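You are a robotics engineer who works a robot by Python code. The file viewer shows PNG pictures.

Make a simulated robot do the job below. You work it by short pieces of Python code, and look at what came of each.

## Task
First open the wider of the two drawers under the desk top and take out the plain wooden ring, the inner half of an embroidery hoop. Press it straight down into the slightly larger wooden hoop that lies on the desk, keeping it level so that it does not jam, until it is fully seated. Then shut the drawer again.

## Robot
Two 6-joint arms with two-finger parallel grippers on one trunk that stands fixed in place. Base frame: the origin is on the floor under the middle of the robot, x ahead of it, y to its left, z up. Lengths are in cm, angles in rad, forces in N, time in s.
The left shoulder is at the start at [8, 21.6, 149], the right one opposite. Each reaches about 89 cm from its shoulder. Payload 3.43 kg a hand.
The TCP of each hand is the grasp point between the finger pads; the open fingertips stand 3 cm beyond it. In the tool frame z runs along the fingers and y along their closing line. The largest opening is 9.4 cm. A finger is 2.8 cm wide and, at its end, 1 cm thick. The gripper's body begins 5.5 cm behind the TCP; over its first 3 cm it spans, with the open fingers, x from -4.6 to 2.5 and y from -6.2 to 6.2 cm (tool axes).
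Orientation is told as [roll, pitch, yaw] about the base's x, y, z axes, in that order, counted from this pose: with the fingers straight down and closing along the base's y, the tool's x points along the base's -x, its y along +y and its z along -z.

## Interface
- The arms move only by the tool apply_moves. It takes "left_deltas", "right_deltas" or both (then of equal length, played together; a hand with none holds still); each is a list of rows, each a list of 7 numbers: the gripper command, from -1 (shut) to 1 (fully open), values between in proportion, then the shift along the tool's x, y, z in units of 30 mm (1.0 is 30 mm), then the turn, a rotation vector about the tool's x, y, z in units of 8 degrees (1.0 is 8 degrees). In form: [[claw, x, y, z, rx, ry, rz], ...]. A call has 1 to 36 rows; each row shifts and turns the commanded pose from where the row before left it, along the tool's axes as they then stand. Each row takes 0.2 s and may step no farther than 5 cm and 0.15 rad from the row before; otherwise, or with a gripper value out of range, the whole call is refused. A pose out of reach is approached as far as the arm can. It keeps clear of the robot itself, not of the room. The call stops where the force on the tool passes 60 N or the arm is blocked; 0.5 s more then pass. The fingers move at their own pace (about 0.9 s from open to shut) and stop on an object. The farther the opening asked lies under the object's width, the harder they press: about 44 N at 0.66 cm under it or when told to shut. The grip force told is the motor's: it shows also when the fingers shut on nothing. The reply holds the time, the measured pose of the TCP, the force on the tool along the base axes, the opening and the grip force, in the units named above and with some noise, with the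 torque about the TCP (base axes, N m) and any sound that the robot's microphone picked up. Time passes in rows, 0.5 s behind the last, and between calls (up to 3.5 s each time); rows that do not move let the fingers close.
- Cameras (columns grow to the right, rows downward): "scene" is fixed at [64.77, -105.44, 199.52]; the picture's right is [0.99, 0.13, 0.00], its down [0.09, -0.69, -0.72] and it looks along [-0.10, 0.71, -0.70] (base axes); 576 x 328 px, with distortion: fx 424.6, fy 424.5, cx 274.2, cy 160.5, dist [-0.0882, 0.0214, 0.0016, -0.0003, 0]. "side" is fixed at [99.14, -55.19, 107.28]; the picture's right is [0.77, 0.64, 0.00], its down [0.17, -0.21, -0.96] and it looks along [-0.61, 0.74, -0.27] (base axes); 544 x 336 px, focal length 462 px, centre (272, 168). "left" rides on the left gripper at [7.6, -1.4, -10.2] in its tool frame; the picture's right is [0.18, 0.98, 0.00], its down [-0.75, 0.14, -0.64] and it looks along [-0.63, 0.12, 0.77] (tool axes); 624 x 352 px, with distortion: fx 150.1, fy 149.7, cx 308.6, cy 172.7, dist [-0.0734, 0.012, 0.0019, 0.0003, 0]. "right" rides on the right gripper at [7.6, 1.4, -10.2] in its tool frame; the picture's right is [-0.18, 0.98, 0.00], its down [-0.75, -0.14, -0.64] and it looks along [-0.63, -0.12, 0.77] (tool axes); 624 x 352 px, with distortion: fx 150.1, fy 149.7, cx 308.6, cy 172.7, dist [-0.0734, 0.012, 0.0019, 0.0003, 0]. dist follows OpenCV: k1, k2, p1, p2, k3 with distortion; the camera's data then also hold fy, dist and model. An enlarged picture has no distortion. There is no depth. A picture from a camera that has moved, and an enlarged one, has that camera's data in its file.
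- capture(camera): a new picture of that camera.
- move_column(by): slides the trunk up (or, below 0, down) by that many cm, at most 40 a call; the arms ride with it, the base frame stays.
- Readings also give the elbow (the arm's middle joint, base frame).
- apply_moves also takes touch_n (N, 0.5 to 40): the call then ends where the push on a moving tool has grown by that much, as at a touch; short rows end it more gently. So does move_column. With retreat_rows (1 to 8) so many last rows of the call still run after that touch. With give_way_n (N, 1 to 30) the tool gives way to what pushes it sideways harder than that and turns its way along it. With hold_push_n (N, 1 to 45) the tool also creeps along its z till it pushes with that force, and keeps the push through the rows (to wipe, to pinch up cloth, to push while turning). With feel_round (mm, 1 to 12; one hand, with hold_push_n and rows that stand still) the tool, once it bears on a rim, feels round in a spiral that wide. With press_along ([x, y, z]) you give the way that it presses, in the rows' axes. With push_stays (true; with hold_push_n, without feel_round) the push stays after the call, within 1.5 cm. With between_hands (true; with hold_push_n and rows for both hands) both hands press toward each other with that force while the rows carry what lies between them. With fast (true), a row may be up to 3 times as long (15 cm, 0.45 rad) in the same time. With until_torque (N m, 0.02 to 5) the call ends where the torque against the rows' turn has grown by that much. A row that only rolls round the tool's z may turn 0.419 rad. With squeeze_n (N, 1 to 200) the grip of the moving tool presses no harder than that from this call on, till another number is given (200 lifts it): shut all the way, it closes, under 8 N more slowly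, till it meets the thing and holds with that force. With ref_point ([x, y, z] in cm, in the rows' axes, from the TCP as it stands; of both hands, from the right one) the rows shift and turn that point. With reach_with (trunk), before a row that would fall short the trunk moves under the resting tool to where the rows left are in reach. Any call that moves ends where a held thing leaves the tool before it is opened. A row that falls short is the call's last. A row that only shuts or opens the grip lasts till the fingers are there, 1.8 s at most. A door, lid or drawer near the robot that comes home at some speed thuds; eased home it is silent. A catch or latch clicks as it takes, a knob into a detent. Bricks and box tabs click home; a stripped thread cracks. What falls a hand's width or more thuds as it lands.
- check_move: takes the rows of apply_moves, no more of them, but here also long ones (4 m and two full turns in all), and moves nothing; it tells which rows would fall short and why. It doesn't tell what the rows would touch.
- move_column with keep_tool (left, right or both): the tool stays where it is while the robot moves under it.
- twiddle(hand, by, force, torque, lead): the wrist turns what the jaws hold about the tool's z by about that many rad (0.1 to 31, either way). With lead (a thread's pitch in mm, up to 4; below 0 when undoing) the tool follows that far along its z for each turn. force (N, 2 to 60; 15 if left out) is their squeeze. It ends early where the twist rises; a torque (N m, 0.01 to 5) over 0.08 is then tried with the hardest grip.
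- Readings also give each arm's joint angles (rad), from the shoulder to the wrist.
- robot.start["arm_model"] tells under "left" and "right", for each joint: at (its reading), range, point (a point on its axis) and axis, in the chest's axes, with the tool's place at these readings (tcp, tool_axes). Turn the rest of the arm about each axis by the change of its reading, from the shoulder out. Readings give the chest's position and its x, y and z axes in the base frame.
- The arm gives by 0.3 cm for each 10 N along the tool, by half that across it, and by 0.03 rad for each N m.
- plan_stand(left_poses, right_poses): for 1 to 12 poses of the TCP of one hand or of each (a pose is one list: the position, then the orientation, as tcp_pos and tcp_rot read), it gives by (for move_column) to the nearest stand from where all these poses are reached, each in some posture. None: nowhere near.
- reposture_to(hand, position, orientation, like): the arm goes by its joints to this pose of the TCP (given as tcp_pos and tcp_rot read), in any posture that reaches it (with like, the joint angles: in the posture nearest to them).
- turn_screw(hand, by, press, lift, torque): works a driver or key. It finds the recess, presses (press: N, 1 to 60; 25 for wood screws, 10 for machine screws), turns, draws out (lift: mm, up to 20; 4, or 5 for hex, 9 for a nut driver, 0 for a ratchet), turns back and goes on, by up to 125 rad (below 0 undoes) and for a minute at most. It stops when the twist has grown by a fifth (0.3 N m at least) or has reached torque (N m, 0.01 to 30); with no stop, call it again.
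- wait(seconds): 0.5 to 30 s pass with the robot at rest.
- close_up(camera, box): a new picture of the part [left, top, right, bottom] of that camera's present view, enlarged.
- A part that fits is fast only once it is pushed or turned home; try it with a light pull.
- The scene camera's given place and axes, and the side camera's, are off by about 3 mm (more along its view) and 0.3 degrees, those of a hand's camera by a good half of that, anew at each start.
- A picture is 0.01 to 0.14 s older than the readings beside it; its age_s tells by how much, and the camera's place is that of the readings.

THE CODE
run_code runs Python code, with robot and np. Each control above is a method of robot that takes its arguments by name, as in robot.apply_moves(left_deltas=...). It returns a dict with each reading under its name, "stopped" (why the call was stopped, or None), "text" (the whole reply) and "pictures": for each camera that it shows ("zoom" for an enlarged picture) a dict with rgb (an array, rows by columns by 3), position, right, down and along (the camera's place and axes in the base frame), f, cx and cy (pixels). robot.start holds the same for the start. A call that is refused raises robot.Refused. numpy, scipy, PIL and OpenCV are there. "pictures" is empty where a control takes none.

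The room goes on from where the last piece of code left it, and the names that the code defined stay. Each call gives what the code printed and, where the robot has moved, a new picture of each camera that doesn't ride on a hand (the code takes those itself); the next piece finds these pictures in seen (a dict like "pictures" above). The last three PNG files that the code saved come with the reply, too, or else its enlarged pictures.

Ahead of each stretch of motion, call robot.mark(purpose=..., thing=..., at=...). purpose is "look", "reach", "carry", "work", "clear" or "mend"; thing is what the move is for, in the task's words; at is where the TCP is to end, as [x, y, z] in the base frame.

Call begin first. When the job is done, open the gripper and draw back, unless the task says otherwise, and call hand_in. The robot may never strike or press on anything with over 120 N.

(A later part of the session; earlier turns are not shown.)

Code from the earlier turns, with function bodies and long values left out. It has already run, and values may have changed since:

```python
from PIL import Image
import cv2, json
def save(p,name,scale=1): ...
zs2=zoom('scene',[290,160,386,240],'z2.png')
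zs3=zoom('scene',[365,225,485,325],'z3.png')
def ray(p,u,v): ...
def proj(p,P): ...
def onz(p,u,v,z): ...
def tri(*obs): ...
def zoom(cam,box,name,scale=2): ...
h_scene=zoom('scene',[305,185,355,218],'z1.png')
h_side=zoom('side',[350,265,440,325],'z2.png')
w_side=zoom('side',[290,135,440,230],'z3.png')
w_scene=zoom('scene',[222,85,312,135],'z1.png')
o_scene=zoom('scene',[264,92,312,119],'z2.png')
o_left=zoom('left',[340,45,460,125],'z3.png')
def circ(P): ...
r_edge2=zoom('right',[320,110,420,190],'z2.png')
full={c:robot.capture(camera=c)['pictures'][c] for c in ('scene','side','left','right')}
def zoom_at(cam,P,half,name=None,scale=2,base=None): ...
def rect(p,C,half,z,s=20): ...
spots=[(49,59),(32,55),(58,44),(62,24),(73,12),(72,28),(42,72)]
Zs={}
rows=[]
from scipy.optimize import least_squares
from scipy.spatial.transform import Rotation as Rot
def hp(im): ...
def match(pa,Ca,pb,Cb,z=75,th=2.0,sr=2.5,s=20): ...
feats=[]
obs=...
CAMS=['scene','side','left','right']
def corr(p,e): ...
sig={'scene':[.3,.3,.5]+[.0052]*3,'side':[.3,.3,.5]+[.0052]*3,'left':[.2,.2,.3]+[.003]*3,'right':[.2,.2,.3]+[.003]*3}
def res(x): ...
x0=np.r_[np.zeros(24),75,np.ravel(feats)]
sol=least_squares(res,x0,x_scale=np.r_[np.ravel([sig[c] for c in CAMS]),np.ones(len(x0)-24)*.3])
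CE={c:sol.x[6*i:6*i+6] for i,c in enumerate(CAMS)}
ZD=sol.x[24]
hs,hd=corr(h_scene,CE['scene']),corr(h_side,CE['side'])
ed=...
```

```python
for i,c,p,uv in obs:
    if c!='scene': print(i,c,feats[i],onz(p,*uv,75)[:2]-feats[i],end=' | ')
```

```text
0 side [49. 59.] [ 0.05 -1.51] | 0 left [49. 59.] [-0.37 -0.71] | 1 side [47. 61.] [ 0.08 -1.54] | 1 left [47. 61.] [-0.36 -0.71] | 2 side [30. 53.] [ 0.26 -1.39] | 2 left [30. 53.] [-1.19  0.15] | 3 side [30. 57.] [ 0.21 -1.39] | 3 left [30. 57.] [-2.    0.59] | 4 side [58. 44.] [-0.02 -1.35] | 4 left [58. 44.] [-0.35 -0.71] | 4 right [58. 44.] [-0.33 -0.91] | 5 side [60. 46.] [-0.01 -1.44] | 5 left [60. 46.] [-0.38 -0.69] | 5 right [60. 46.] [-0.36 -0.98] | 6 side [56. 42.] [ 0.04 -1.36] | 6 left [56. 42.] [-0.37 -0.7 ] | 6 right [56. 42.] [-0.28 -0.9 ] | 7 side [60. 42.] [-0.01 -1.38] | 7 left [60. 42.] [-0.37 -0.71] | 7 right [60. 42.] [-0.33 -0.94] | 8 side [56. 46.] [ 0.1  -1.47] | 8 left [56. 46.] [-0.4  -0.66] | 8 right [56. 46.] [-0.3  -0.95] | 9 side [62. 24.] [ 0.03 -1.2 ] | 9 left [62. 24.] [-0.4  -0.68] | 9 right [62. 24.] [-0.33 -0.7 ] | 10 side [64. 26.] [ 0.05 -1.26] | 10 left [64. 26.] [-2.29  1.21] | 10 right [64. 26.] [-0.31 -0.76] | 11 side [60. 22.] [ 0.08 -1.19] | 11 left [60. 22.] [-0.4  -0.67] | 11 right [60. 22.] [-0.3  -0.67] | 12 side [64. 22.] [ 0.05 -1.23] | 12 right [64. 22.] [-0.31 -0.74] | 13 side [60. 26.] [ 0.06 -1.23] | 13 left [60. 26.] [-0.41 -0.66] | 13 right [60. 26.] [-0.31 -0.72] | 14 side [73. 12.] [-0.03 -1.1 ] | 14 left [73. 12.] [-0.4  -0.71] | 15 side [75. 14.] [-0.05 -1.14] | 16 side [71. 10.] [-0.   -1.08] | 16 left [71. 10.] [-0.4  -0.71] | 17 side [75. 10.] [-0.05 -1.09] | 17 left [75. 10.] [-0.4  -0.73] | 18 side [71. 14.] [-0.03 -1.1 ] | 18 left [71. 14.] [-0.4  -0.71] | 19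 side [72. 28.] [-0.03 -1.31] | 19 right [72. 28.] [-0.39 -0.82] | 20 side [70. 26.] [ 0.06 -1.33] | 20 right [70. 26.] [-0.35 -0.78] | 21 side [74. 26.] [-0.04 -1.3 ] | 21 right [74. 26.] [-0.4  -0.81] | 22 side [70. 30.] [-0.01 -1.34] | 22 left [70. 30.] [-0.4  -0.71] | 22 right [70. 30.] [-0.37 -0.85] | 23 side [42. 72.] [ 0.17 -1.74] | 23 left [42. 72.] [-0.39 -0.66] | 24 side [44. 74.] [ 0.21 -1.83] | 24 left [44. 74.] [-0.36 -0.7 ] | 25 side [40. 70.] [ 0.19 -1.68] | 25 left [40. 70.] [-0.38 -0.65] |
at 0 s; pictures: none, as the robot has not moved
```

```python
obs=[o for o in obs if not(o[1]=='left' and o[0] in (2,3,10))]
sol=least_squares(res,x0,x_scale=np.r_[np.ravel([sig[c] for c in CAMS]),np.ones(len(x0)-24)*.3])
CE={c:sol.x[6*i:6*i+6] for i,c in enumerate(CAMS)}; ZD=sol.x[24]
print(ZD,{c:(CE[c]/sig[c]).round(1) for c in CAMS},np.std(sol.fun[24:])*.03,np.abs(sol.fun[24:]).max()*.03)
hs,hd=corr(h_scene,CE['scene']),corr(h_side,CE['side'])
print('far',tri((hs,412/2,218/2),(hd,372/2,190/2)),'near',tri((hs,692/2,470/2),(hd,560/2,505/2)))
ed=[onz(hs,u/2,v/2,ZD) for u,v in [(348,0),(1090,650)]]+[onz(hd,u/2,v/2,ZD) for u,v in [(462,0),(945,670)]]+[onz(corr(w_scene,CE['scene']),48,143,ZD)]
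print(ed)
E_=np.array(ed)[:,:2]; t=np.linalg.svd(E_-E_.mean(0))[2][0]; t*=np.sign(t[1]); TT=np.r_[t,0]; NN=np.array([t[1],-t[0],0]); print('n',NN,np.degrees(np.arctan2(NN[1],NN[0])),E_@NN[:2])
print(circ([onz(corr(o_scene,CE['scene']),u/2,v/2,ZD+1) for u,v in [(195,320),(540,115),(875,320),(540,524)]]),circ([onz(corr(o_left,CE['left']),u/2,v/2,ZD+1) for u,v in [(665,123),(815,280),(500,622),(349,470)]]))
# lines parallel to the edge, seen from two cameras: (n,z)
def line_nz(*ob):
    A=[];b=[]
    for p,u,v in ob:
        o,d=ray(p,u,v); m=np.array([d[2],-(d@NN)]); m/=np.linalg.norm(m); A.append(m); b.append(m@[o@NN,o[2]])
    return np.linalg.lstsq(np.array(A),np.array(b),rcond=None)[0]
re2=corr(r_edge2,CE['right'])
print('front bottom',line_nz((hs,180/2,0),(hd,266/2,0),(re2,942/2,0)))
print('top underside',line_nz((hs,412/2,158/2),(hd,410/2,133/2),(re2,1045/2,0)))
print('bar',line_nz((hs,552/2,347/2),(hd,465/2,345/2)))

AM=robot.start['arm_model']
R0=np.diag([-1.,1,-1])
def rpy2R(r): return Rot.from_euler('xyz',r).as_matrix()@R0
def R2rpy(R): return Rot.from_matrix(R@R0).as_euler('xyz')
def fk(h,q,cz):
    m=AM[h]; R=np.eye(3); t=np.zeros(3); pts=[]
    for i in range(7):
        a=np.array(m['axis'][i]); p=np.array(m['point'][i]); pts.append(R@p+t)
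        if np.linalg.norm(a)<.5: continue
        Ri=Rot.from_rotvec(a/np.linalg.norm(a)*(q[i]-m['at'][i])).as_matrix()
        t=t+R@(p-Ri@p); R=R@Ri
    c=np.array([0,0,cz])
    return R@np.array(m['tcp'])+t+c, R@np.array(m['tool_axes']).T, np.array(pts)+c
IDX=[0,1,3,4,5,6]
def ik(h,P,R,cz,q0):
    rg=np.array(AM[h]['range'])[IDX]
    def f(x):
        q=np.zeros(7);q[IDX]=x; p,r,_=fk(h,q,cz)
        return np.r_[p-P,30*Rot.from_matrix(r@R.T).as_rotvec()]
    s=least_squares(f,np.clip(np.array(q0)[IDX],rg[:,0]+1e-4,rg[:,1]-1e-4),bounds=(rg[:,0],rg[:,1]))
    q=np.zeros(7);q[IDX]=s.x
    return q,np.linalg.norm(s.fun)
S=robot.start
print(fk('left',S['left_joint angles'],149.05)[0],fk('right',S['right_joint angles'],149.05)[0])
```

```text
74.97051469261076 {'scene': array([ 0.5, -0.2, -0.1, -0.4, -0.5,  0.6]), 'side': array([-0.4, -0.6,  0.5,  0. ,  0.3, -0.1]), 'left': array([ 0.2, -0. ,  0.8,  0. , -0.2, -0.3]), 'right': array([-0.4, -0.1, -0.1, -0.1,  0.6,  0.5])} 0.018874618680669544 0.0546208689103338
far (array([68.33, 10.89, 67.47]), [0.01, 0.01]) near (array([74.29,  4.69, 67.6 ]), [0.04, 0.04])
[array([66.52,  9.94, 74.97]), array([81.34, -4.8 , 74.97]), array([72.7 ,  3.81, 74.97]), array([83.28, -6.72, 74.97]), array([20.55, 55.74, 74.97])]
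n [0.71 0.71 0.  ] 45.11898248256084 [53.98 54.   53.99 54.   54.  ]
(array([47.94, 59.36]), np.float64(6.834465914536996), np.float64(0.01051726868569336)) (array([47.9 , 59.38]), np.float64(6.845835978995682), np.float64(0.004685699434296531))
front bottom [60.71 60.36]
top underside [50.02 78.22]
bar [56.95 65.74]
[ 52.91  38.11 106.4 ] [52.75 -6.49 96.53]
at 0 s; pictures: none, as the robot has not moved
```

```python
UP=np.array([0,0,1.])
HC=np.array([71.31,7.79,67.53])
def Rh(pitch,sgn):
    z=NN*np.cos(pitch)-UP*np.sin(pitch); x=sgn*TT; return np.stack([x,np.cross(z,x),z],1)
for cz in (108,112,116):
  for pit in (0,12):
    for sgn in (1,-1):
      for q0 in ([-0.3,0.5,0,1,1.2,0.7,0],[-0.3,0.5,0,1,-1.2,-0.7,0],[-0.3,0.5,0,1,1.2,-0.7,0],[-0.3,0.5,0,1,-1.2,0.7,0]):
        q=q0; out=[]
        for d in (0,10,20,30):
            q,e=ik('right',HC-NN*(1.5+d),Rh(np.radians(pit),sgn),cz,q); out.append((q[IDX],round(e,1)))
        if max(o[1] for o in out)<.2: print(cz,pit,sgn,*[o[0] for o in out], fk('right',q,cz)[2][3])
```

```text
108 0 1 [-0.28  0.46  0.93  1.9  -0.54 -0.37] [-0.16  0.17  1.35  1.65 -0.63 -0.09] [ 0.01 -0.05  1.6   1.58 -0.8  -0.02] [ 0.27 -0.21  1.76  1.58 -1.06 -0.02] [  4.12 -20.48  71.81]
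108 0 1 [-0.28  0.46  0.93  1.9  -0.54 -0.37] [-0.16  0.17  1.35  1.65 -0.63 -0.09] [ 0.01 -0.05  1.6   1.58 -0.8  -0.02] [ 0.27 -0.21  1.76  1.58 -1.06 -0.02] [  4.12 -20.48  71.81]
108 0 1 [-0.28  0.46  0.93  1.9  -0.54 -0.37] [-0.16  0.17  1.35  1.65 -0.63 -0.09] [ 0.01 -0.05  1.6   1.58 -0.8  -0.02] [ 0.27 -0.21  1.76  1.58 -1.06 -0.02] [  4.12 -20.48  71.81]
108 0 -1 [-0.28  0.46  0.93 -1.25  0.54 -0.37] [-0.16  0.17  1.35 -1.5   0.63 -0.09] [ 0.01 -0.05  1.6  -1.56  0.8  -0.02] [ 0.27 -0.21  1.76 -1.56  1.06 -0.02] [  4.12 -20.49  71.81]
108 0 -1 [-0.28  0.46  0.93 -1.25  0.54 -0.37] [-0.16  0.17  1.35 -1.5   0.63 -0.09] [ 0.01 -0.05  1.6  -1.56  0.8  -0.02] [ 0.27 -0.21  1.76 -1.56  1.06 -0.02] [  4.12 -20.49  71.81]
108 0 -1 [-0.28  0.46  0.93 -1.25  0.54 -0.37] [-0.16  0.17  1.35 -1.5   0.63 -0.09] [ 0.01 -0.05  1.6  -1.56  0.8  -0.02] [ 0.27 -0.21  1.76 -1.56  1.06 -0.02] [  4.12 -20.49  71.81]
108 0 -1 [-0.28  0.46  0.93 -1.25  0.54 -0.37] [-0.16  0.17  1.35 -1.5   0.63 -0.09] [ 0.01 -0.05  1.6  -1.56  0.8  -0.02] [ 0.27 -0.21  1.76 -1.56  1.06 -0.02] [  4.12 -20.49  71.81]
108 12 1 [-0.28  0.43  1.1   1.21 -0.53  0.29] [-0.17  0.17  1.48  1.12 -0.68  0.41] [ 0.   -0.05  1.74  1.18 -0.85  0.36] [ 0.26 -0.21  1.9   1.27 -1.09  0.25] [  4.04 -20.52  71.82]
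108 12 1 [-0.28  0.43  1.1   1.21 -0.53  0.29] [-0.17  0.17  1.48  1.12 -0.68  0.41] [ 0.   -0.05  1.74  1.18 -0.85  0.36] [ 0.26 -0.21  1.9   1.27 -1.09  0.25] [  4.04 -20.52  71.82]
108 12 1 [-0.28  0.43  1.1   1.21 -0.53  0.29] [-0.17  0.17  1.48  1.12 -0.68  0.41] [ 0.   -0.05  1.74  1.18 -0.85  0.36] [ 0.26 -0.21  1.9   1.27 -1.09  0.25] [  4.04 -20.52  71.82]
108 12 1 [-0.28  0.43  1.1   1.21 -0.53  0.29] [-0.17  0.17  1.48  1.12 -0.68  0.41] [ 0.   -0.05  1.74  1.18 -0.85  0.36] [ 0.26 -0.21  1.9   1.27 -1.09  0.25] [  4.04 -20.52  71.82]
108 12 -1 [-0.28  0.43  1.1  -1.93  0.53  0.29] [-0.17  0.17  1.48 -2.02  0.68  0.41] [ 0.   -0.05  1.74 -1.97  0.85  0.36] [ 0.26 -0.21  1.9  -1.87  1.09  0.25] [  4.04 -20.52  71.82]
108 12 -1 [-0.28  0.43  1.1  -1.93  0.53  0.29] [-0.17  0.17  1.48 -2.02  0.68  0.41] [ 0.   -0.05  1.74 -1.97  0.85  0.36] [ 0.26 -0.21  1.9  -1.87  1.09  0.25] [  4.04 -20.52  71.82]
108 12 -1 [-0.28  0.43  1.1   1.21 -0.53 -2.85] [-0.17  0.17  1.48  1.12 -0.68 -2.74] [ 0.   -0.05  1.74  1.18 -0.85 -2.78] [ 0.26 -0.21  1.9   1.27 -1.09 -2.9 ] [  4.05 -20.52  71.82]
108 12 -1 [-0.28  0.43  1.1  -1.93  0.53  0.29] [-0.17  0.17  1.48 -2.02  0.68  0.41] [ 0.   -0.05  1.74 -1.97  0.85  0.36] [ 0.26 -0.21  1.9  -1.87  1.09  0.25] [  4.04 -20.52  71.82]
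112 0 1 [-0.28  0.53  0.66  2.16 -0.62 -0.69] [-0.16  0.2   1.18  1.83 -0.65 -0.32] [ 0.01 -0.03  1.45  1.71 -0.81 -0.2 ] [ 0.27 -0.19  1.62  1.65 -1.07 -0.16] [  4.87 -20.69  75.73]
112 0 1 [-0.28  0.53  0.66  2.16 -0.62 -0.69] [-0.16  0.2   1.18  1.83 -0.65 -0.32] [ 0.01 -0.03  1.45  1.71 -0.81 -0.2 ] [ 0.27 -0.19  1.62  1.65 -1.07 -0.16] [  4.87 -20.69  75.73]
112 0 1 [-0.28  0.53  0.66  2.16 -0.62 -0.69] [-0.16  0.2   1.18  1.83 -0.65 -0.32] [ 0.01 -0.03  1.45  1.71 -0.81 -0.2 ] [ 0.27 -0.19  1.62  1.65 -1.07 -0.16] [  4.87 -20.69  75.73]
112 0 1 [-0.28  0.53  0.66 -0.98  0.62  2.46] [-0.16  0.2   1.18 -1.31  0.65  2.82] [ 0.01 -0.03  1.45 -1.43  0.81  2.94] [ 0.27 -0.19  1.62 -1.49  1.07  2.98] [  4.87 -20.69  75.73]
112 0 -1 [-0.28  0.53  0.66 -0.98  0.62 -0.69] [-0.16  0.2   1.18 -1.31  0.65 -0.32] [ 0.01 -0.02  1.45 -1.43  0.81 -0.2 ] [ 0.27 -0.19  1.62 -1.49  1.07 -0.16] [  4.88 -20.7   75.73]
112 0 -1 [-0.28  0.53  0.66 -0.98  0.62 -0.69] [-0.16  0.2   1.18 -1.31  0.65 -0.32] [ 0.01 -0.02  1.45 -1.43  0.81 -0.2 ] [ 0.27 -0.19  1.62 -1.49  1.07 -0.16] [  4.88 -20.7   75.73]
112 0 -1 [-0.28  0.53  0.66 -0.98  0.62 -0.69] [-0.16  0.2   1.18 -1.31  0.65 -0.32] [ 0.01 -0.02  1.45 -1.43  0.81 -0.2 ] [ 0.27 -0.19  1.62 -1.49  1.07 -0.16] [  4.88 -20.7   75.73]
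112 0 -1 [-0.28  0.53  0.66 -0.98  0.62 -0.69] [-0.16  0.2   1.18 -1.31  0.65 -0.32] [ 0.01 -0.02  1.45 -1.43  0.81 -0.2 ] [ 0.27 -0.19  1.62 -1.49  1.07 -0.16] [  4.88 -20.7   75.73]
112 12 1 [-0.28  0.47  0.92  1.48 -0.49 -0.01] [-0.17  0.18  1.34  1.28 -0.63  0.21] [ 0.   -0.04  1.6   1.28 -0.81  0.2 ] [ 0.26 -0.21  1.77  1.34 -1.06  0.11] [  4.28 -20.59  75.79]
112 12 1 [-0.28  0.47  0.92  1.48 -0.49 -0.01] [-0.17  0.18  1.34  1.28 -0.63  0.21] [ 0.   -0.04  1.6   1.28 -0.81  0.2 ] [ 0.26 -0.21  1.77  1.34 -1.06  0.11] [  4.28 -20.59  75.79]
112 12 1 [-0.28  0.47  0.92  1.48 -0.49 -0.01] [-0.17  0.18  1.34  1.28 -0.63  0.21] [ 0.   -0.04  1.6   1.28 -0.81  0.2 ] [ 0.26 -0.21  1.77  1.34 -1.06  0.11] [  4.28 -20.59  75.79]
112 12 1 [-0.28  0.47  0.92  1.48 -0.49 -0.01] [-0.17  0.18  1.34  1.28 -0.63  0.21] [ 0.   -0.04  1.6   1.28 -0.81  0.2 ] [ 0.26 -0.21  1.77  1.34 -1.06  0.11] [  4.28 -20.59  75.79]
112 12 -1 [-0.28  0.47  0.91 -1.66  0.49 -0.01] [-0.17  0.18  1.34 -1.86  0.63  0.21] [ 0.   -0.04  1.6  -1.86  0.81  0.2 ] [ 0.26 -0.21  1.77 -1.81  1.06  0.11] [  4.29 -20.59  75.79]
112 12 -1 [-0.28  0.47  0.91 -1.66  0.49 -0.01] [-0.17  0.18  1.34 -1.86  0.63  0.21] [ 0.   -0.04  1.6  -1.86  0.81  0.2 ] [ 0.26 -0.21  1.77 -1.81  1.06  0.11] [  4.29 -20.59  75.79]
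112 12 -1 [-0.28  0.47  0.91 -1.66  0.49 -0.01] [-0.17  0.18  1.34 -1.86  0.63  0.21] [ 0.   -0.04  1.6  -1.86  0.81  0.2 ] [ 0.26 -0.21  1.77 -1.81  1.06  0.11] [  4.29 -20.59  75.79]
116 12 1 [-0.28  0.55  0.64  1.83 -0.51 -0.41] [-0.17  0.21  1.17  1.47 -0.61 -0.03] [ 0.   -0.02  1.45  1.41 -0.78  0.02] [ 0.26 -0.19  1.62  1.41 -1.03 -0.03] [  5.   -20.78  79.72]
116 12 1 [-0.28  0.55  0.64  1.83 -0.51 -0.41] [-0.17  0.21  1.17  1.47 -0.61 -0.03] [ 0.   -0.02  1.45  1.41 -0.78  0.02] [ 0.26 -0.19  1.62  1.41 -1.03 -0.03] [  5.   -20.78  79.72]
116 12 1 [-0.28  0.55  0.64  1.83 -0.51 -0.41] [-0.17  0.21  1.17  1.47 -0.61 -0.03] [ 0.   -0.02  1.45  1.41 -0.78  0.02] [ 0.26 -0.19  1.62  1.41 -1.03 -0.03] [  5.   -20.78  79.72]
116 12 1 [-0.28  0.55  0.64  1.83 -0.51 -0.41] [-0.17  0.21  1.17  1.47 -0.61 -0.03] [ 0.   -0.02  1.45  1.41 -0.78  0.02] [ 0.26 -0.19  1.62  1.41 -1.03 -0.03] [  5.   -20.78  79.72]
116 12 -1 [-0.28  0.55  0.64 -1.31  0.51 -0.41] [-0.17  0.21  1.17 -1.67  0.61 -0.03] [ 0.   -0.02  1.45 -1.73  0.78  0.02] [ 0.26 -0.19  1.62 -1.74  1.03 -0.03] [  5.01 -20.78  79.72]
116 12 -1 [-0.28  0.55  0.64 -1.31  0.51 -0.41] [-0.17  0.21  1.17 -1.67  0.61 -0.03] [ 0.   -0.02  1.45 -1.73  0.78  0.02] [ 0.26 -0.19  1.62 -1.74  1.03 -0.03] [  5.01 -20.78  79.72]
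116 12 -1 [-0.28  0.55  0.64 -1.31  0.51 -0.41] [-0.17  0.21  1.17 -1.67  0.61 -0.03] [ 0.   -0.02  1.45 -1.73  0.78  0.02] [ 0.26 -0.19  1.62 -1.74  1.03 -0.03] [  5.01 -20.78  79.72]
at 0 s; pictures: none, as the robot has not moved
```

```python
l_sc=zoom('scene',[265,0,365,60],'z1.png')
l_sd=zoom('side',[395,0,535,86],'z2.png')
l_lf=zoom('left',[440,150,624,300],'z3.png')
```

```text
at 0 s; pictures: z1.png, z2.png, z3.png
```

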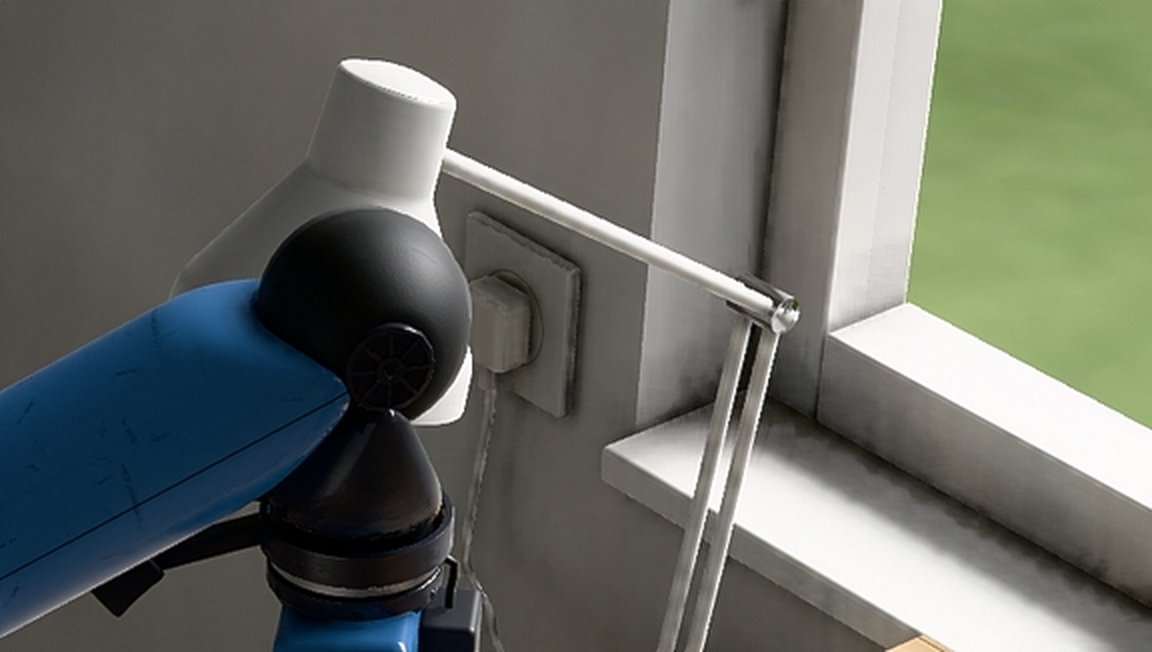

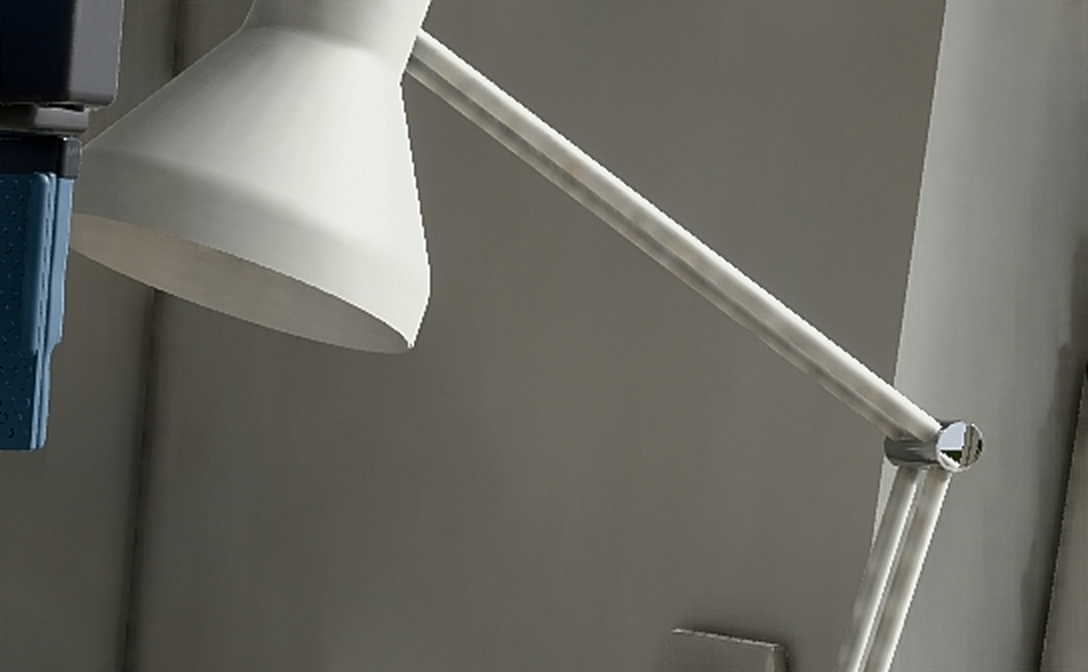

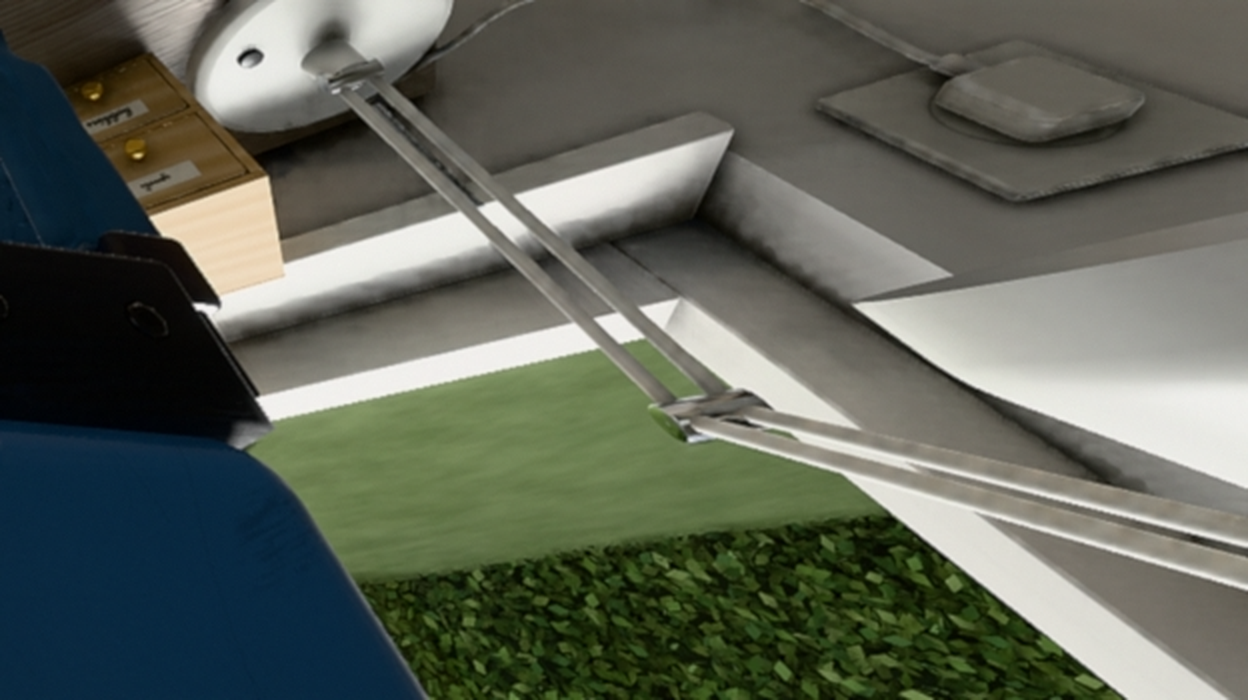

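```python
a,b=corr(l_sc,CE['scene']),corr(l_sd,CE['side'])
neck=tri((a,370/2,178/2),(b,322/2,52/2)); print('neck',neck)
dist=np.linalg.norm(neck[0]-b['position'])
for uv in [(235,282),(405,352),(60,222)]:
    o,d=ray(b,uv[0]/2,uv[1]/2); print(o+d*dist)
ws=corr(w_side,CE['side']); fl=corr(full['left'],CE['left'])
print('crank top',tri((ws,398/2,122/2),(fl,798/2.5,121/2.5)))
print('winder disc',tri((ws,488/2,303/2),(fl,685/2.5,210/2.5)))
fs=corr(full['scene'],CE['scene']); fd=corr(full['side'],CE['side'])
print('chest corner',tri((fs,823/2.5,168/2.5),(fd,1238/2.5,279/2.5)), onz(fs,930/2.5,300/2.5,75))
def onn(p,u,v,n):
    o,d=ray(p,u,v); return o+d*(n-o@NN)/(d@NN)
print('underside',onn(hs,412/2,158/2,54),onn(hd,410/2,133/2,54))
for n in (58,58.5,59): print(n,onn(hs,90,0,n),onn(hd,133,0,n))
print(HC@NN)

from scipy.spatial.transform import Slerp
from scipy.interpolate import CubicSpline, PchipInterpolator
cmd={h:[np.array(S[h+'_tcp_pos'],float),rpy2R(S[h+'_tcp_rot'])] for h in('left','right')}
last=S
def g_of(w): return float(np.clip(w/9.4*2-1,-1,1))
def rows_from(start,poses,grips):
    P,R=start; rows=[]
    for (P2,R2),g in zip(poses,grips):
        rows.append([float(g),*map(float,R.T@(P2-P)/3),*map(float,Rot.from_matrix(R.T@R2).as_rotvec()/np.radians(8))]); P,R=P2,R2
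    return rows
def ease(n,a=.25):
    t=np.linspace(0,1,n+1)[1:]; v=1/(1-a)
    return np.where(t<a,v*t*t/(2*a),np.where(t>1-a,1-v*(1-t)**2/(2*a),v*(t-a/2))) if a>0 else t
def path(start,ctrl,Rend,n,a=.25,rot_by=1.0):
    from math import comb
    C=np.array([start[0],*ctrl],float); k=len(C)-1; u=np.linspace(0,1,400)
    B=sum(comb(k,i)*(u**i*(1-u)**(k-i))[:,None]*C[i] for i in range(k+1))
    L=np.r_[0,np.cumsum(np.linalg.norm(np.diff(B,axis=0),axis=1))]+u*1e-9; L/=L[-1]
    sl=Slerp([0,1],Rot.from_matrix([start[1],Rend]))
    return [(np.array([np.interp(s,L,B[:,j]) for j in range(3)]),sl(min(1,s/rot_by)).as_matrix()) for s in ease(n,a)]
def sim(h,poses,cz,q):
    for P,R in poses:
        q,e=ik(h,P,R,cz,q); print(P,q[IDX],round(e,2),fk(h,q,cz)[2][3])
    return q
def meas(r,h): return [np.array(r[h+'_tcp_pos'],float),rpy2R(r[h+'_tcp_rot'])]
RH=Rh(np.radians(10),1)
PRE=HC-RH[:,2]*11
print(PRE)
st={h:[cmd[h][0]-UP*15,cmd[h][1]] for h in cmd}
pr=path(st['right'],[PRE+UP*13.5-NN*2],RH,16); q=sim('right',pr,134,S['right_joint angles'])
print(ik('left',np.array([66.,4,91]),R0,114,S['left_joint angles']))
```

```text
neck (array([ 50.04,  73.16, 115.47]), [0.01, 0.01])
[ 47.93  72.59 107.9 ]
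[ 53.39  74.62 105.56]
[ 42.34  70.19 109.94]
crank top (array([44.26, 38.45, 81.22]), [0.0, 0.0])
winder disc (array([52.46, 30.1 , 78.4 ]), [0.08, 0.08])
chest corner (array([67.11, 75.91, 88.68]), [0.2, 0.2]) [88.98 54.43 75.  ]
underside [68.11  8.38 72.14] [71.6   4.9  72.16]
58 [63.01 19.11 64.54] [61.7  20.41 64.63]
58.5 [63.   19.82 63.77] [61.02 21.8  63.84]
59 [62.99 20.54 62.99] [60.34 23.18 63.06]
55.83875287046513
[63.67  0.11 69.44]
[52.84 -6.38 81.32] [-0.32  0.33  1.39  0.01 -1.7   0.33] 0.0 [ 22.38 -16.77 100.91]
[53.14 -6.22 81.37] [-0.31  0.32  1.4   0.05 -1.68  0.34] 0.0 [ 22.19 -17.04 100.79]
[53.63 -5.95 81.45] [-0.29  0.31  1.42  0.1  -1.63  0.36] 0.0 [ 21.84 -17.48 100.59]
[54.33 -5.58 81.57] [-0.26  0.29  1.44  0.18 -1.57  0.38] 0.0 [ 21.32 -18.06 100.31]
[55.12 -5.15 81.71] [-0.23  0.26  1.45  0.27 -1.48  0.4 ] 0.0 [ 20.69 -18.66 100.01]
[55.91 -4.72 81.85] [-0.2   0.24  1.45  0.36 -1.39  0.41] 0.0 [ 20.03 -19.17  99.73]
[56.7  -4.29 81.98] [-0.17  0.22  1.45  0.46 -1.29  0.41] 0.0 [ 19.39 -19.6   99.49]
[57.5  -3.87 82.12] [-0.15  0.2   1.43  0.56 -1.19  0.39] 0.0 [ 18.8  -19.94  99.28]
[58.29 -3.44 82.26] [-0.13  0.19  1.4   0.68 -1.08  0.37] 0.0 [ 18.3  -20.18  99.12]
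[59.08 -3.01 82.39] [-0.12  0.18  1.36  0.8  -0.97  0.32] 0.0 [ 17.95 -20.34  99.01]
[59.88 -2.58 82.53] [-0.12  0.17  1.31  0.96 -0.86  0.24] 0.0 [ 17.8  -20.4   98.97]
[60.67 -2.16 82.67] [-0.12  0.18  1.25  1.15 -0.76  0.12] 0.0 [ 17.89 -20.36  98.99]
[61.36 -1.78 82.79] [-0.13  0.19  1.17  1.35 -0.69 -0.02] 0.0 [ 18.22 -20.23  99.09]
[61.86 -1.52 82.87] [-0.14  0.2   1.11  1.53 -0.65 -0.15] 0.0 [ 18.62 -20.08  99.22]
[62.16 -1.36 82.92] [-0.15  0.21  1.08  1.64 -0.64 -0.24] 0.0 [ 18.94 -19.96  99.32]
[62.25 -1.3  82.94] [-0.15  0.21  1.06  1.68 -0.63 -0.27] 0.0 [ 19.06 -19.92  99.36]
(array([-0.29,  1.06,  0.  ,  0.95,  0.  , -2.01,  0.29]), np.float64(3.6135522113067586))
at 0 s; pictures: none, as the robot has not moved
```

```python
RH=Rh(np.radians(8),1)
PRE=HC-RH[:,2]*8
LW=np.array([67.,22,87]); RLW=rpy2R([0,-0.08,0])
print(ik('left',LW,RLW,114,S['left_joint angles']), ik('left',LW,RLW,139,S['left_joint angles']), ik('right',cmd['right'][0],R0,139,S['right_joint angles']))
print(ik('right',HC-RH[:,2]*1.2,RH,114,[-0.3,0.5,0,1,1.2,-0.7,0]),ik('right',PRE+UP*25,RH,139,[-0.3,0.5,0,1,1.2,-0.7,0]))
def show(r):
    global last; last=r
    print(r['text'])
```

```text
(array([ 0.01,  0.84,  0.  ,  1.27,  0.  , -2.01, -0.01]), np.float64(2.4165648692533748)) (array([ 0.01,  0.69,  0.  ,  0.8 ,  0.  , -1.42, -0.01]), np.float64(1.0385785553812982e-14)) (array([-0.33,  0.38,  0.  ,  1.63,  0.  , -2.01,  0.33]), np.float64(1.1456142521556318e-14))
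(array([-0.29,  0.53,  0.  ,  0.7 ,  1.89, -0.53, -0.44]), np.float64(6.103655555428844e-11)) (array([-0.21,  0.28,  0.  ,  1.13,  1.56, -0.57, -0.08]), np.float64(1.1771499751211343e-11))
at 0 s; pictures: none, as the robot has not moved
```

```python
RLW=rpy2R([0,-0.24,0]); LW=np.array([67.,22,86.5])
print(ik('left',LW,RLW,114,S['left_joint angles']))
robot.mark(purpose='reach',thing='handle of the wider drawer',at=list(map(float,HC-RH[:,2]*1.2)))
r=robot.move_column(by=-8,keep_tool='right'); show(r)
cmd={h:meas(r,h) for h in cmd}
N=16
pr=path(cmd['right'],[PRE+UP*27-NN*1.5],RH,N); pl=path(cmd['left'],[np.array([62,28,96.]),LW],RLW,N)
rr=rows_from(cmd['right'],pr,[g_of(3.0)]*N); rl=rows_from(cmd['left'],pl,[g_of(3.0)]*N)
print(max(np.linalg.norm(x[4:]) for x in rr)*np.radians(8))
c=robot.check_move(left_deltas=rl,right_deltas=rr); print(c['text'])
```

```text
(array([ 0.01,  0.73,  0.  ,  1.51,  0.  , -2.  , -0.01]), np.float64(2.968518100464319e-14))
time_s: 1.7
left_tcp_pos: [53.04, 38.18, 98.23]
left_tcp_rot: [0.002, 0.001, -0.001]
left_ft_force: [-0.4, 0.3, -0.8]
left_ft_torque: [0.0, 0.02, 0.01]
left_opening: 9.4
left_gripper_force: 0.2
left_joint angles: [0.353, 0.4, 0.0, 1.599, 0.0, -1.998, -0.353]
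left_elbow: [24.49, 27.65, 109.04]
right_tcp_pos: [52.74, -6.45, 96.3]
right_tcp_rot: [0.001, -0.001, 0.0]
right_ft_force: [0.1, -0.6, -0.2]
right_ft_torque: [0.01, 0.01, -0.01]
right_opening: 9.41
right_gripper_force: 0.1
right_joint angles: [-0.325, 0.363, 0.0, 1.593, 0.0, -1.957, 0.323]
right_elbow: [23.44, -16.3, 108.23]
trunk travel left (down, up): [-74.1, 9.9]
chest position: [0.05, 0.04, 140.8]
chest axes: [[1.0, 0.0, -0.0004], [0.0, 1.0, -0.0001], [0.0004, 0.0001, 1.0]]
0.13303529321013072
every row is in reach
at 2 s; pictures: scene, side
```

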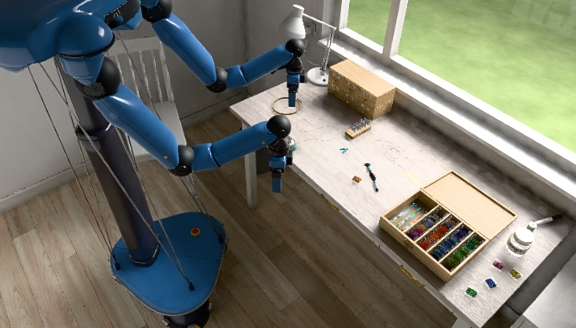

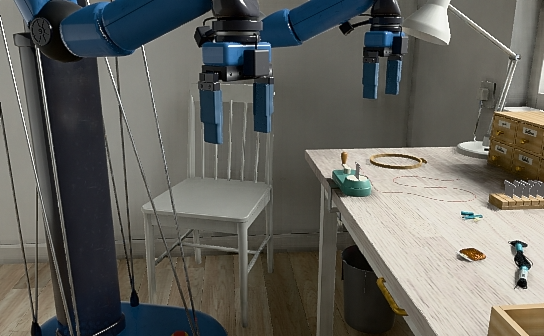

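```python
RLW=rpy2R([0,-0.29,0])
pl=path(cmd['left'],[np.array([62,28,96.]),LW],RLW,N); rl=rows_from(cmd['left'],pl,[g_of(3.0)]*N)
r=robot.apply_moves(left_deltas=rl,right_deltas=rr); show(r)
cmd['left']=list(pl[-1]); cmd['right']=list(pr[-1])
assert r['stopped'] is None and np.linalg.norm(meas(r,'right')[0]-cmd['right'][0])<1
r=robot.move_column(by=-27,keep_tool='left'); show(r)
cmd['right'][0]=cmd['right'][0]-UP*27
print(cmd['right'][0],R2rpy(RH))
p=robot.capture(camera='right')['pictures']['right']; save(p,'right.png',2)
zr=zoom_at('right',HC,7,'z1.png',base=p)
```

```text
time_s: 5.3
left_tcp_pos: [67.05, 21.9, 86.68]
left_tcp_rot: [-0.002, -0.29, 0.005]
left_ft_force: [0.5, 0.3, 0.0]
left_ft_torque: [0.02, 0.03, 0.02]
left_opening: 2.97
left_gripper_force: 0.1
left_joint angles: [0.007, 0.527, 0.0, 0.995, 0.002, -1.23, -0.003]
left_elbow: [29.44, 21.55, 111.53]
right_tcp_pos: [64.7, 1.05, 95.62]
right_tcp_rot: [1.424, -0.001, -0.777]
right_ft_force: [-0.5, -0.6, 0.3]
right_ft_torque: [0.0, 0.0, 0.01]
right_opening: 3.01
right_gripper_force: 0.1
right_joint angles: [-0.19, 0.241, 0.0, 1.196, 1.508, -0.597, -0.024]
right_elbow: [20.05, -19.08, 106.68]
left joints allow a turn about the tool's z of: [2.967, -2.967]
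right joints allow a turn about the tool's z of: [2.967, -2.967]
trunk travel left (down, up): [-74.1, 9.9]
chest position: [0.04, 0.03, 140.84]
chest axes: [[1.0, 0.0, -0.0003], [0.0, 1.0, 0.0], [0.0003, 0.0, 1.0]]
time_s: 9.7
left_tcp_pos: [67.03, 21.92, 86.71]
left_tcp_rot: [-0.002, -0.29, 0.005]
left_ft_force: [-0.2, -0.4, 0.1]
left_ft_torque: [0.01, 0.02, 0.01]
left_opening: 2.97
left_gripper_force: 0.1
left_joint angles: [0.007, 0.705, 0.0, 1.566, 0.003, -1.979, -0.002]
left_elbow: [34.2, 21.74, 88.61]
right_tcp_pos: [64.73, 1.1, 68.59]
right_tcp_rot: [1.424, -0.001, -0.777]
right_ft_force: [-0.5, -0.7, -0.7]
right_ft_torque: [0.0, 0.01, 0.01]
right_opening: 3.01
right_gripper_force: 0.1
right_joint angles: [-0.19, 0.241, 0.0, 1.194, 1.508, -0.597, -0.024]
right_elbow: [19.91, -19.27, 79.51]
trunk travel left (down, up): [-47.1, 36.9]
chest position: [0.04, -0.11, 114.02]
chest axes: [[1.0, 0.0, -0.0004], [0.0, 1.0, 0.0], [0.0004, 0.0, 1.0]]
[64.66  1.11 68.64] [ 1.43  0.   -0.78]
at 10 s; pictures: scene, side, right.png, z1.png
```

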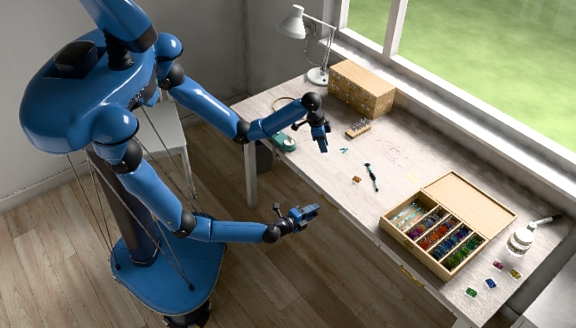

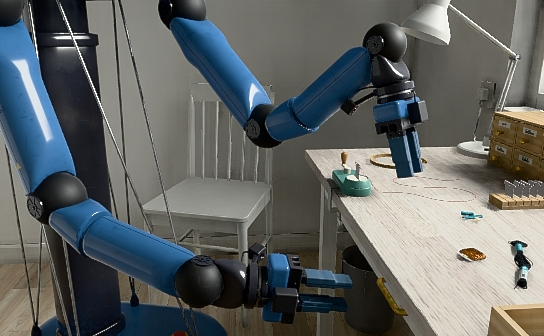

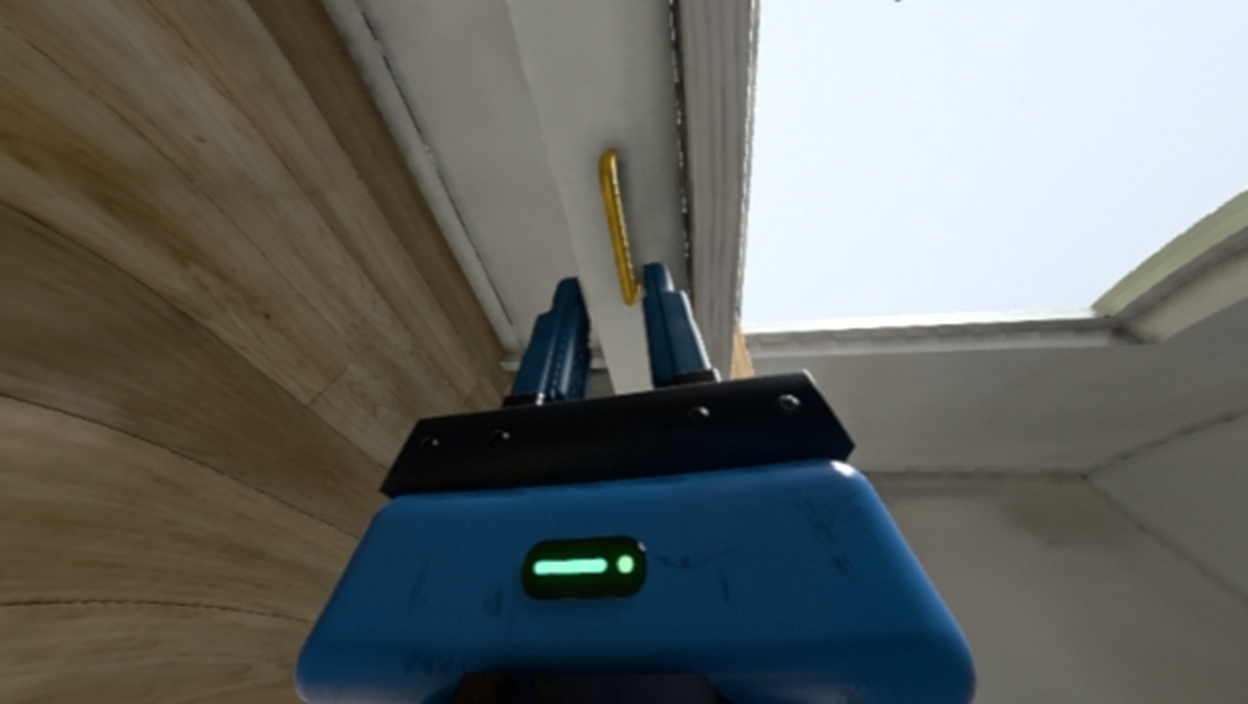

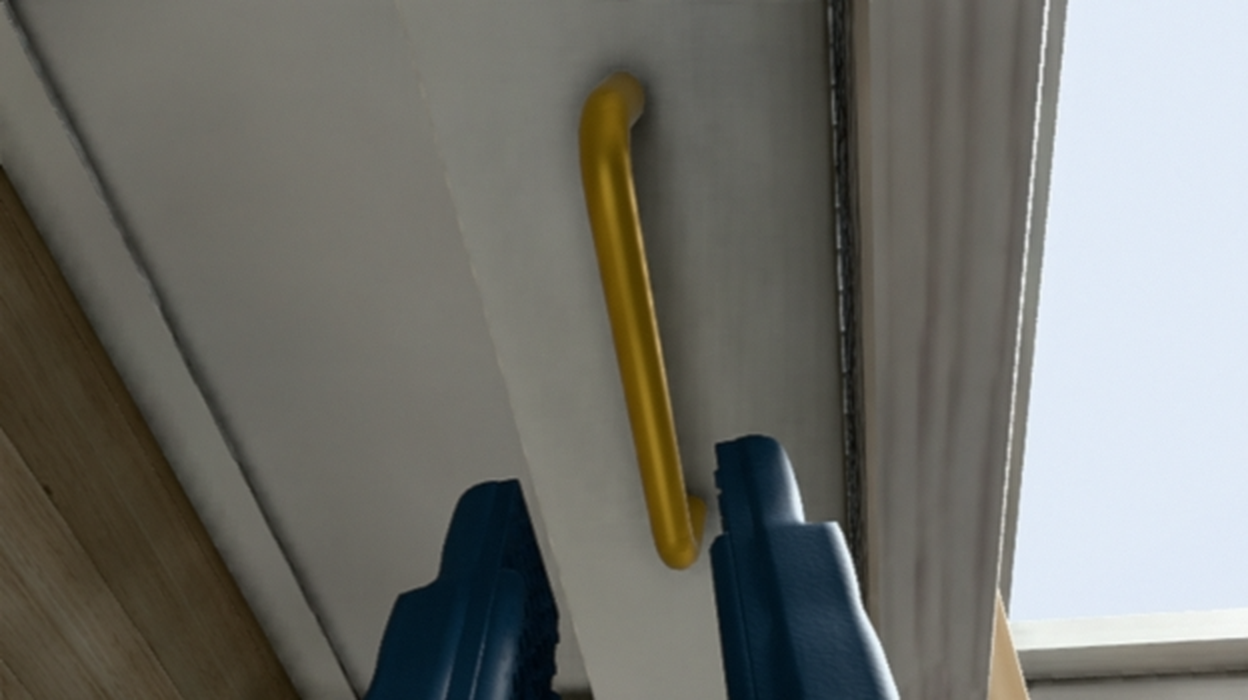

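```python
z=corr(zr,CE['right'])
print('bar',line_nz((hs,552/2,347/2),(hd,465/2,345/2),(z,637/2,340/2)))
print('far',tri((hs,412/2,218/2),(hd,372/2,190/2),(z,605/2,140/2)),'near',tri((hs,692/2,470/2),(hd,560/2,505/2),(z,678/2,548/2)))
print('front bottom',line_nz((hs,90,0),(hd,133,0),(z,497/2,350/2)))
```

```text
bar [55.9  67.39]
far (array([68.2 , 11.3 , 67.27]), [0.23, 0.05, 0.24]) near (array([74.26,  4.83, 67.49]), [0.06, 0.06, 0.02])
front bottom [58.98 63.05]
at 10 s; pictures: none, as the robot has not moved
```

```python
def brief(r,h):
    global last; last=r
    print(h,'t',r['time_s'],'stop',r['stopped'],'pos',r[h+'_tcp_pos'],'rot',np.round(r[h+'_tcp_rot'],3).tolist(),'F',r[h+'_ft_force'],'T',r[h+'_ft_torque'],'open',r[h+'_opening'],'grip',r[h+'_gripper_force'])
    for l in r['text'].splitlines():
        if not l.startswith(('left_','right_','time_s','trunk','chest','left joints','right joints')): print('   ',l)
def go(h,poses,grips,**kw):
    if np.isscalar(grips): grips=[grips]*len(poses)
    rows=rows_from(cmd[h],poses,grips)
    r=robot.apply_moves(**{h+'_deltas':rows},**kw); brief(r,h)
    cmd[h]=[np.array(poses[-1][0]),poses[-1][1]]
    if r['stopped'] or 'hold_push_n' in kw or 'give_way_n' in kw: cmd[h]=meas(r,h)
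    return r
HC=np.array([71.3,7.9,67.42])
G=HC-RH[:,2]*1.1
robot.mark(purpose='reach',thing='handle of the wider drawer',at=G.tolist())
ps=path(cmd['right'],[G],RH,7,a=.35)
r=go('right',ps+[ps[-1]],[g_of(3)]*7+[-1])
if r['stopped'] is None and 0.6<r['right_opening']<1.5 and np.linalg.norm(r['right_ft_force'])<15:
    GRIP0=meas(r,'right')[0]
    robot.mark(purpose='work',thing='wider drawer',at=(G-NN*18).tolist())
    r=go('right',path(cmd['right'],[G-NN*18],RH,16),-1,give_way_n=8)
    zoom_at('scene',[66,2,66],22,'z1.png')
```

```text
right t 12.1 stop None pos [70.53, 6.95, 67.55] rot [1.429, -0.003, -0.786] F [-1.0, 0.0, 4.1] T [0.06, -0.04, -0.04] open 0.95 grip 44.1
right t 15.7 stop None pos [57.75, -5.72, 67.61] rot [1.425, -0.002, -0.785] F [2.1, 1.4, 4.1] T [-0.13, 0.15, -0.07] open 0.95 grip 44.4
at 16 s; pictures: scene, side, z1.png
```

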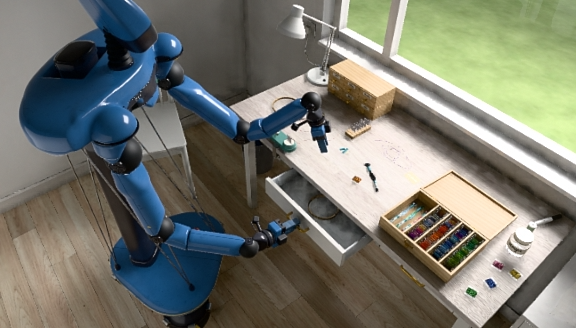

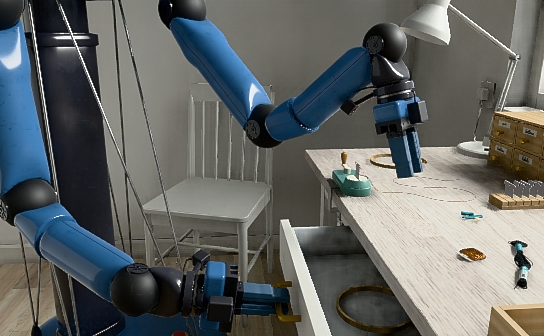

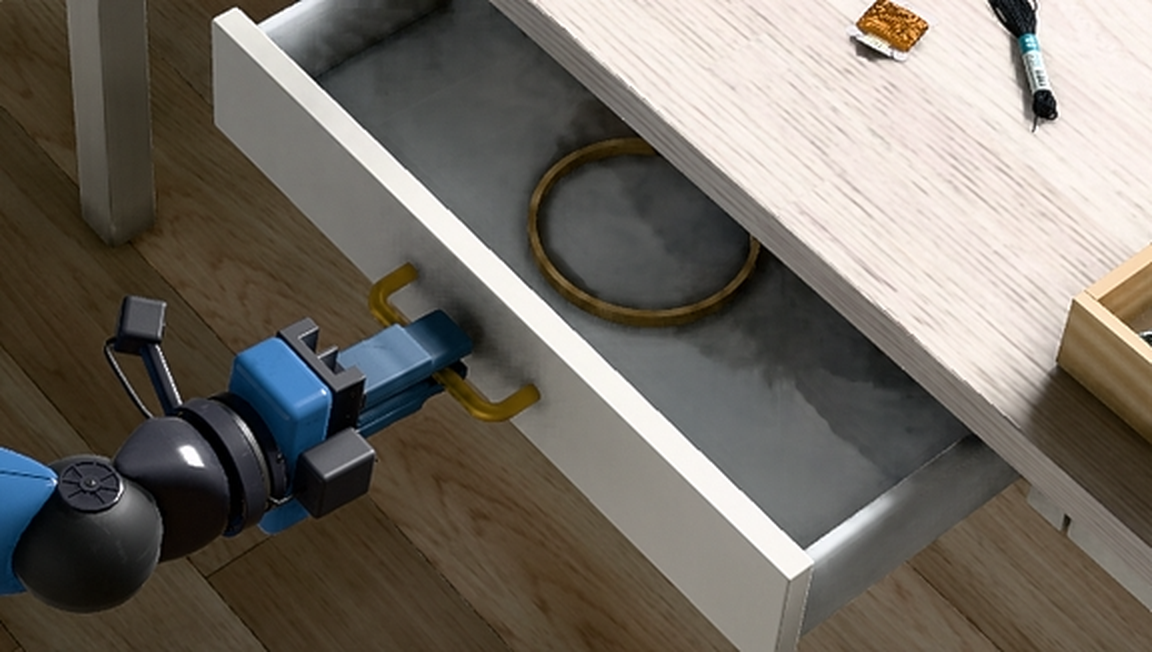

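```python
zz=corr(zoom_at('scene',[66,2,66],22),CE['scene'])
c,rad,_=circ([onz(zz,u/2,v/2,65.3) for u,v in [(528,218),(630,139),(650,315),(560,275),(745,280)]])
print(c,rad,c@NN[:2],c@TT[:2])
```

```text
[69.49  7.48] 6.289179954001045 54.32956034353312 -43.961150835186054
at 16 s; pictures: 060_zoom.png
```

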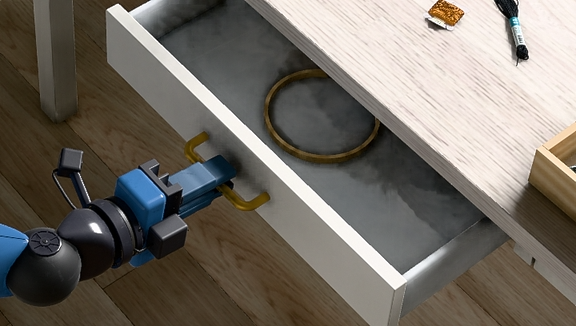

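```python
T=cmd['right'][0]-NN*10
robot.mark(purpose='work',thing='wider drawer',at=T.tolist())
r=go('right',path(cmd['right'],[T],cmd['right'][1],14),-1,give_way_n=8,touch_n=10)
RC=np.array([69.5,7.5,65.])-NN*10
g_sc=zoom_at('scene',RC,8,'z1.png')
pL=robot.capture(camera='left')['pictures']['left']; save(pL,'left.png',2)
g_lf=zoom_at('left',RC,8,'z2.png',base=pL)
```

```text
right t 20.4 stop None pos [50.66, -12.71, 67.59] rot [1.432, -0.001, -0.781] F [1.8, 2.7, 6.5] T [0.09, -0.17, -0.09] open 0.95 grip 44.3
at 20 s; pictures: scene, side, z1.png, left.png, z2.png
```

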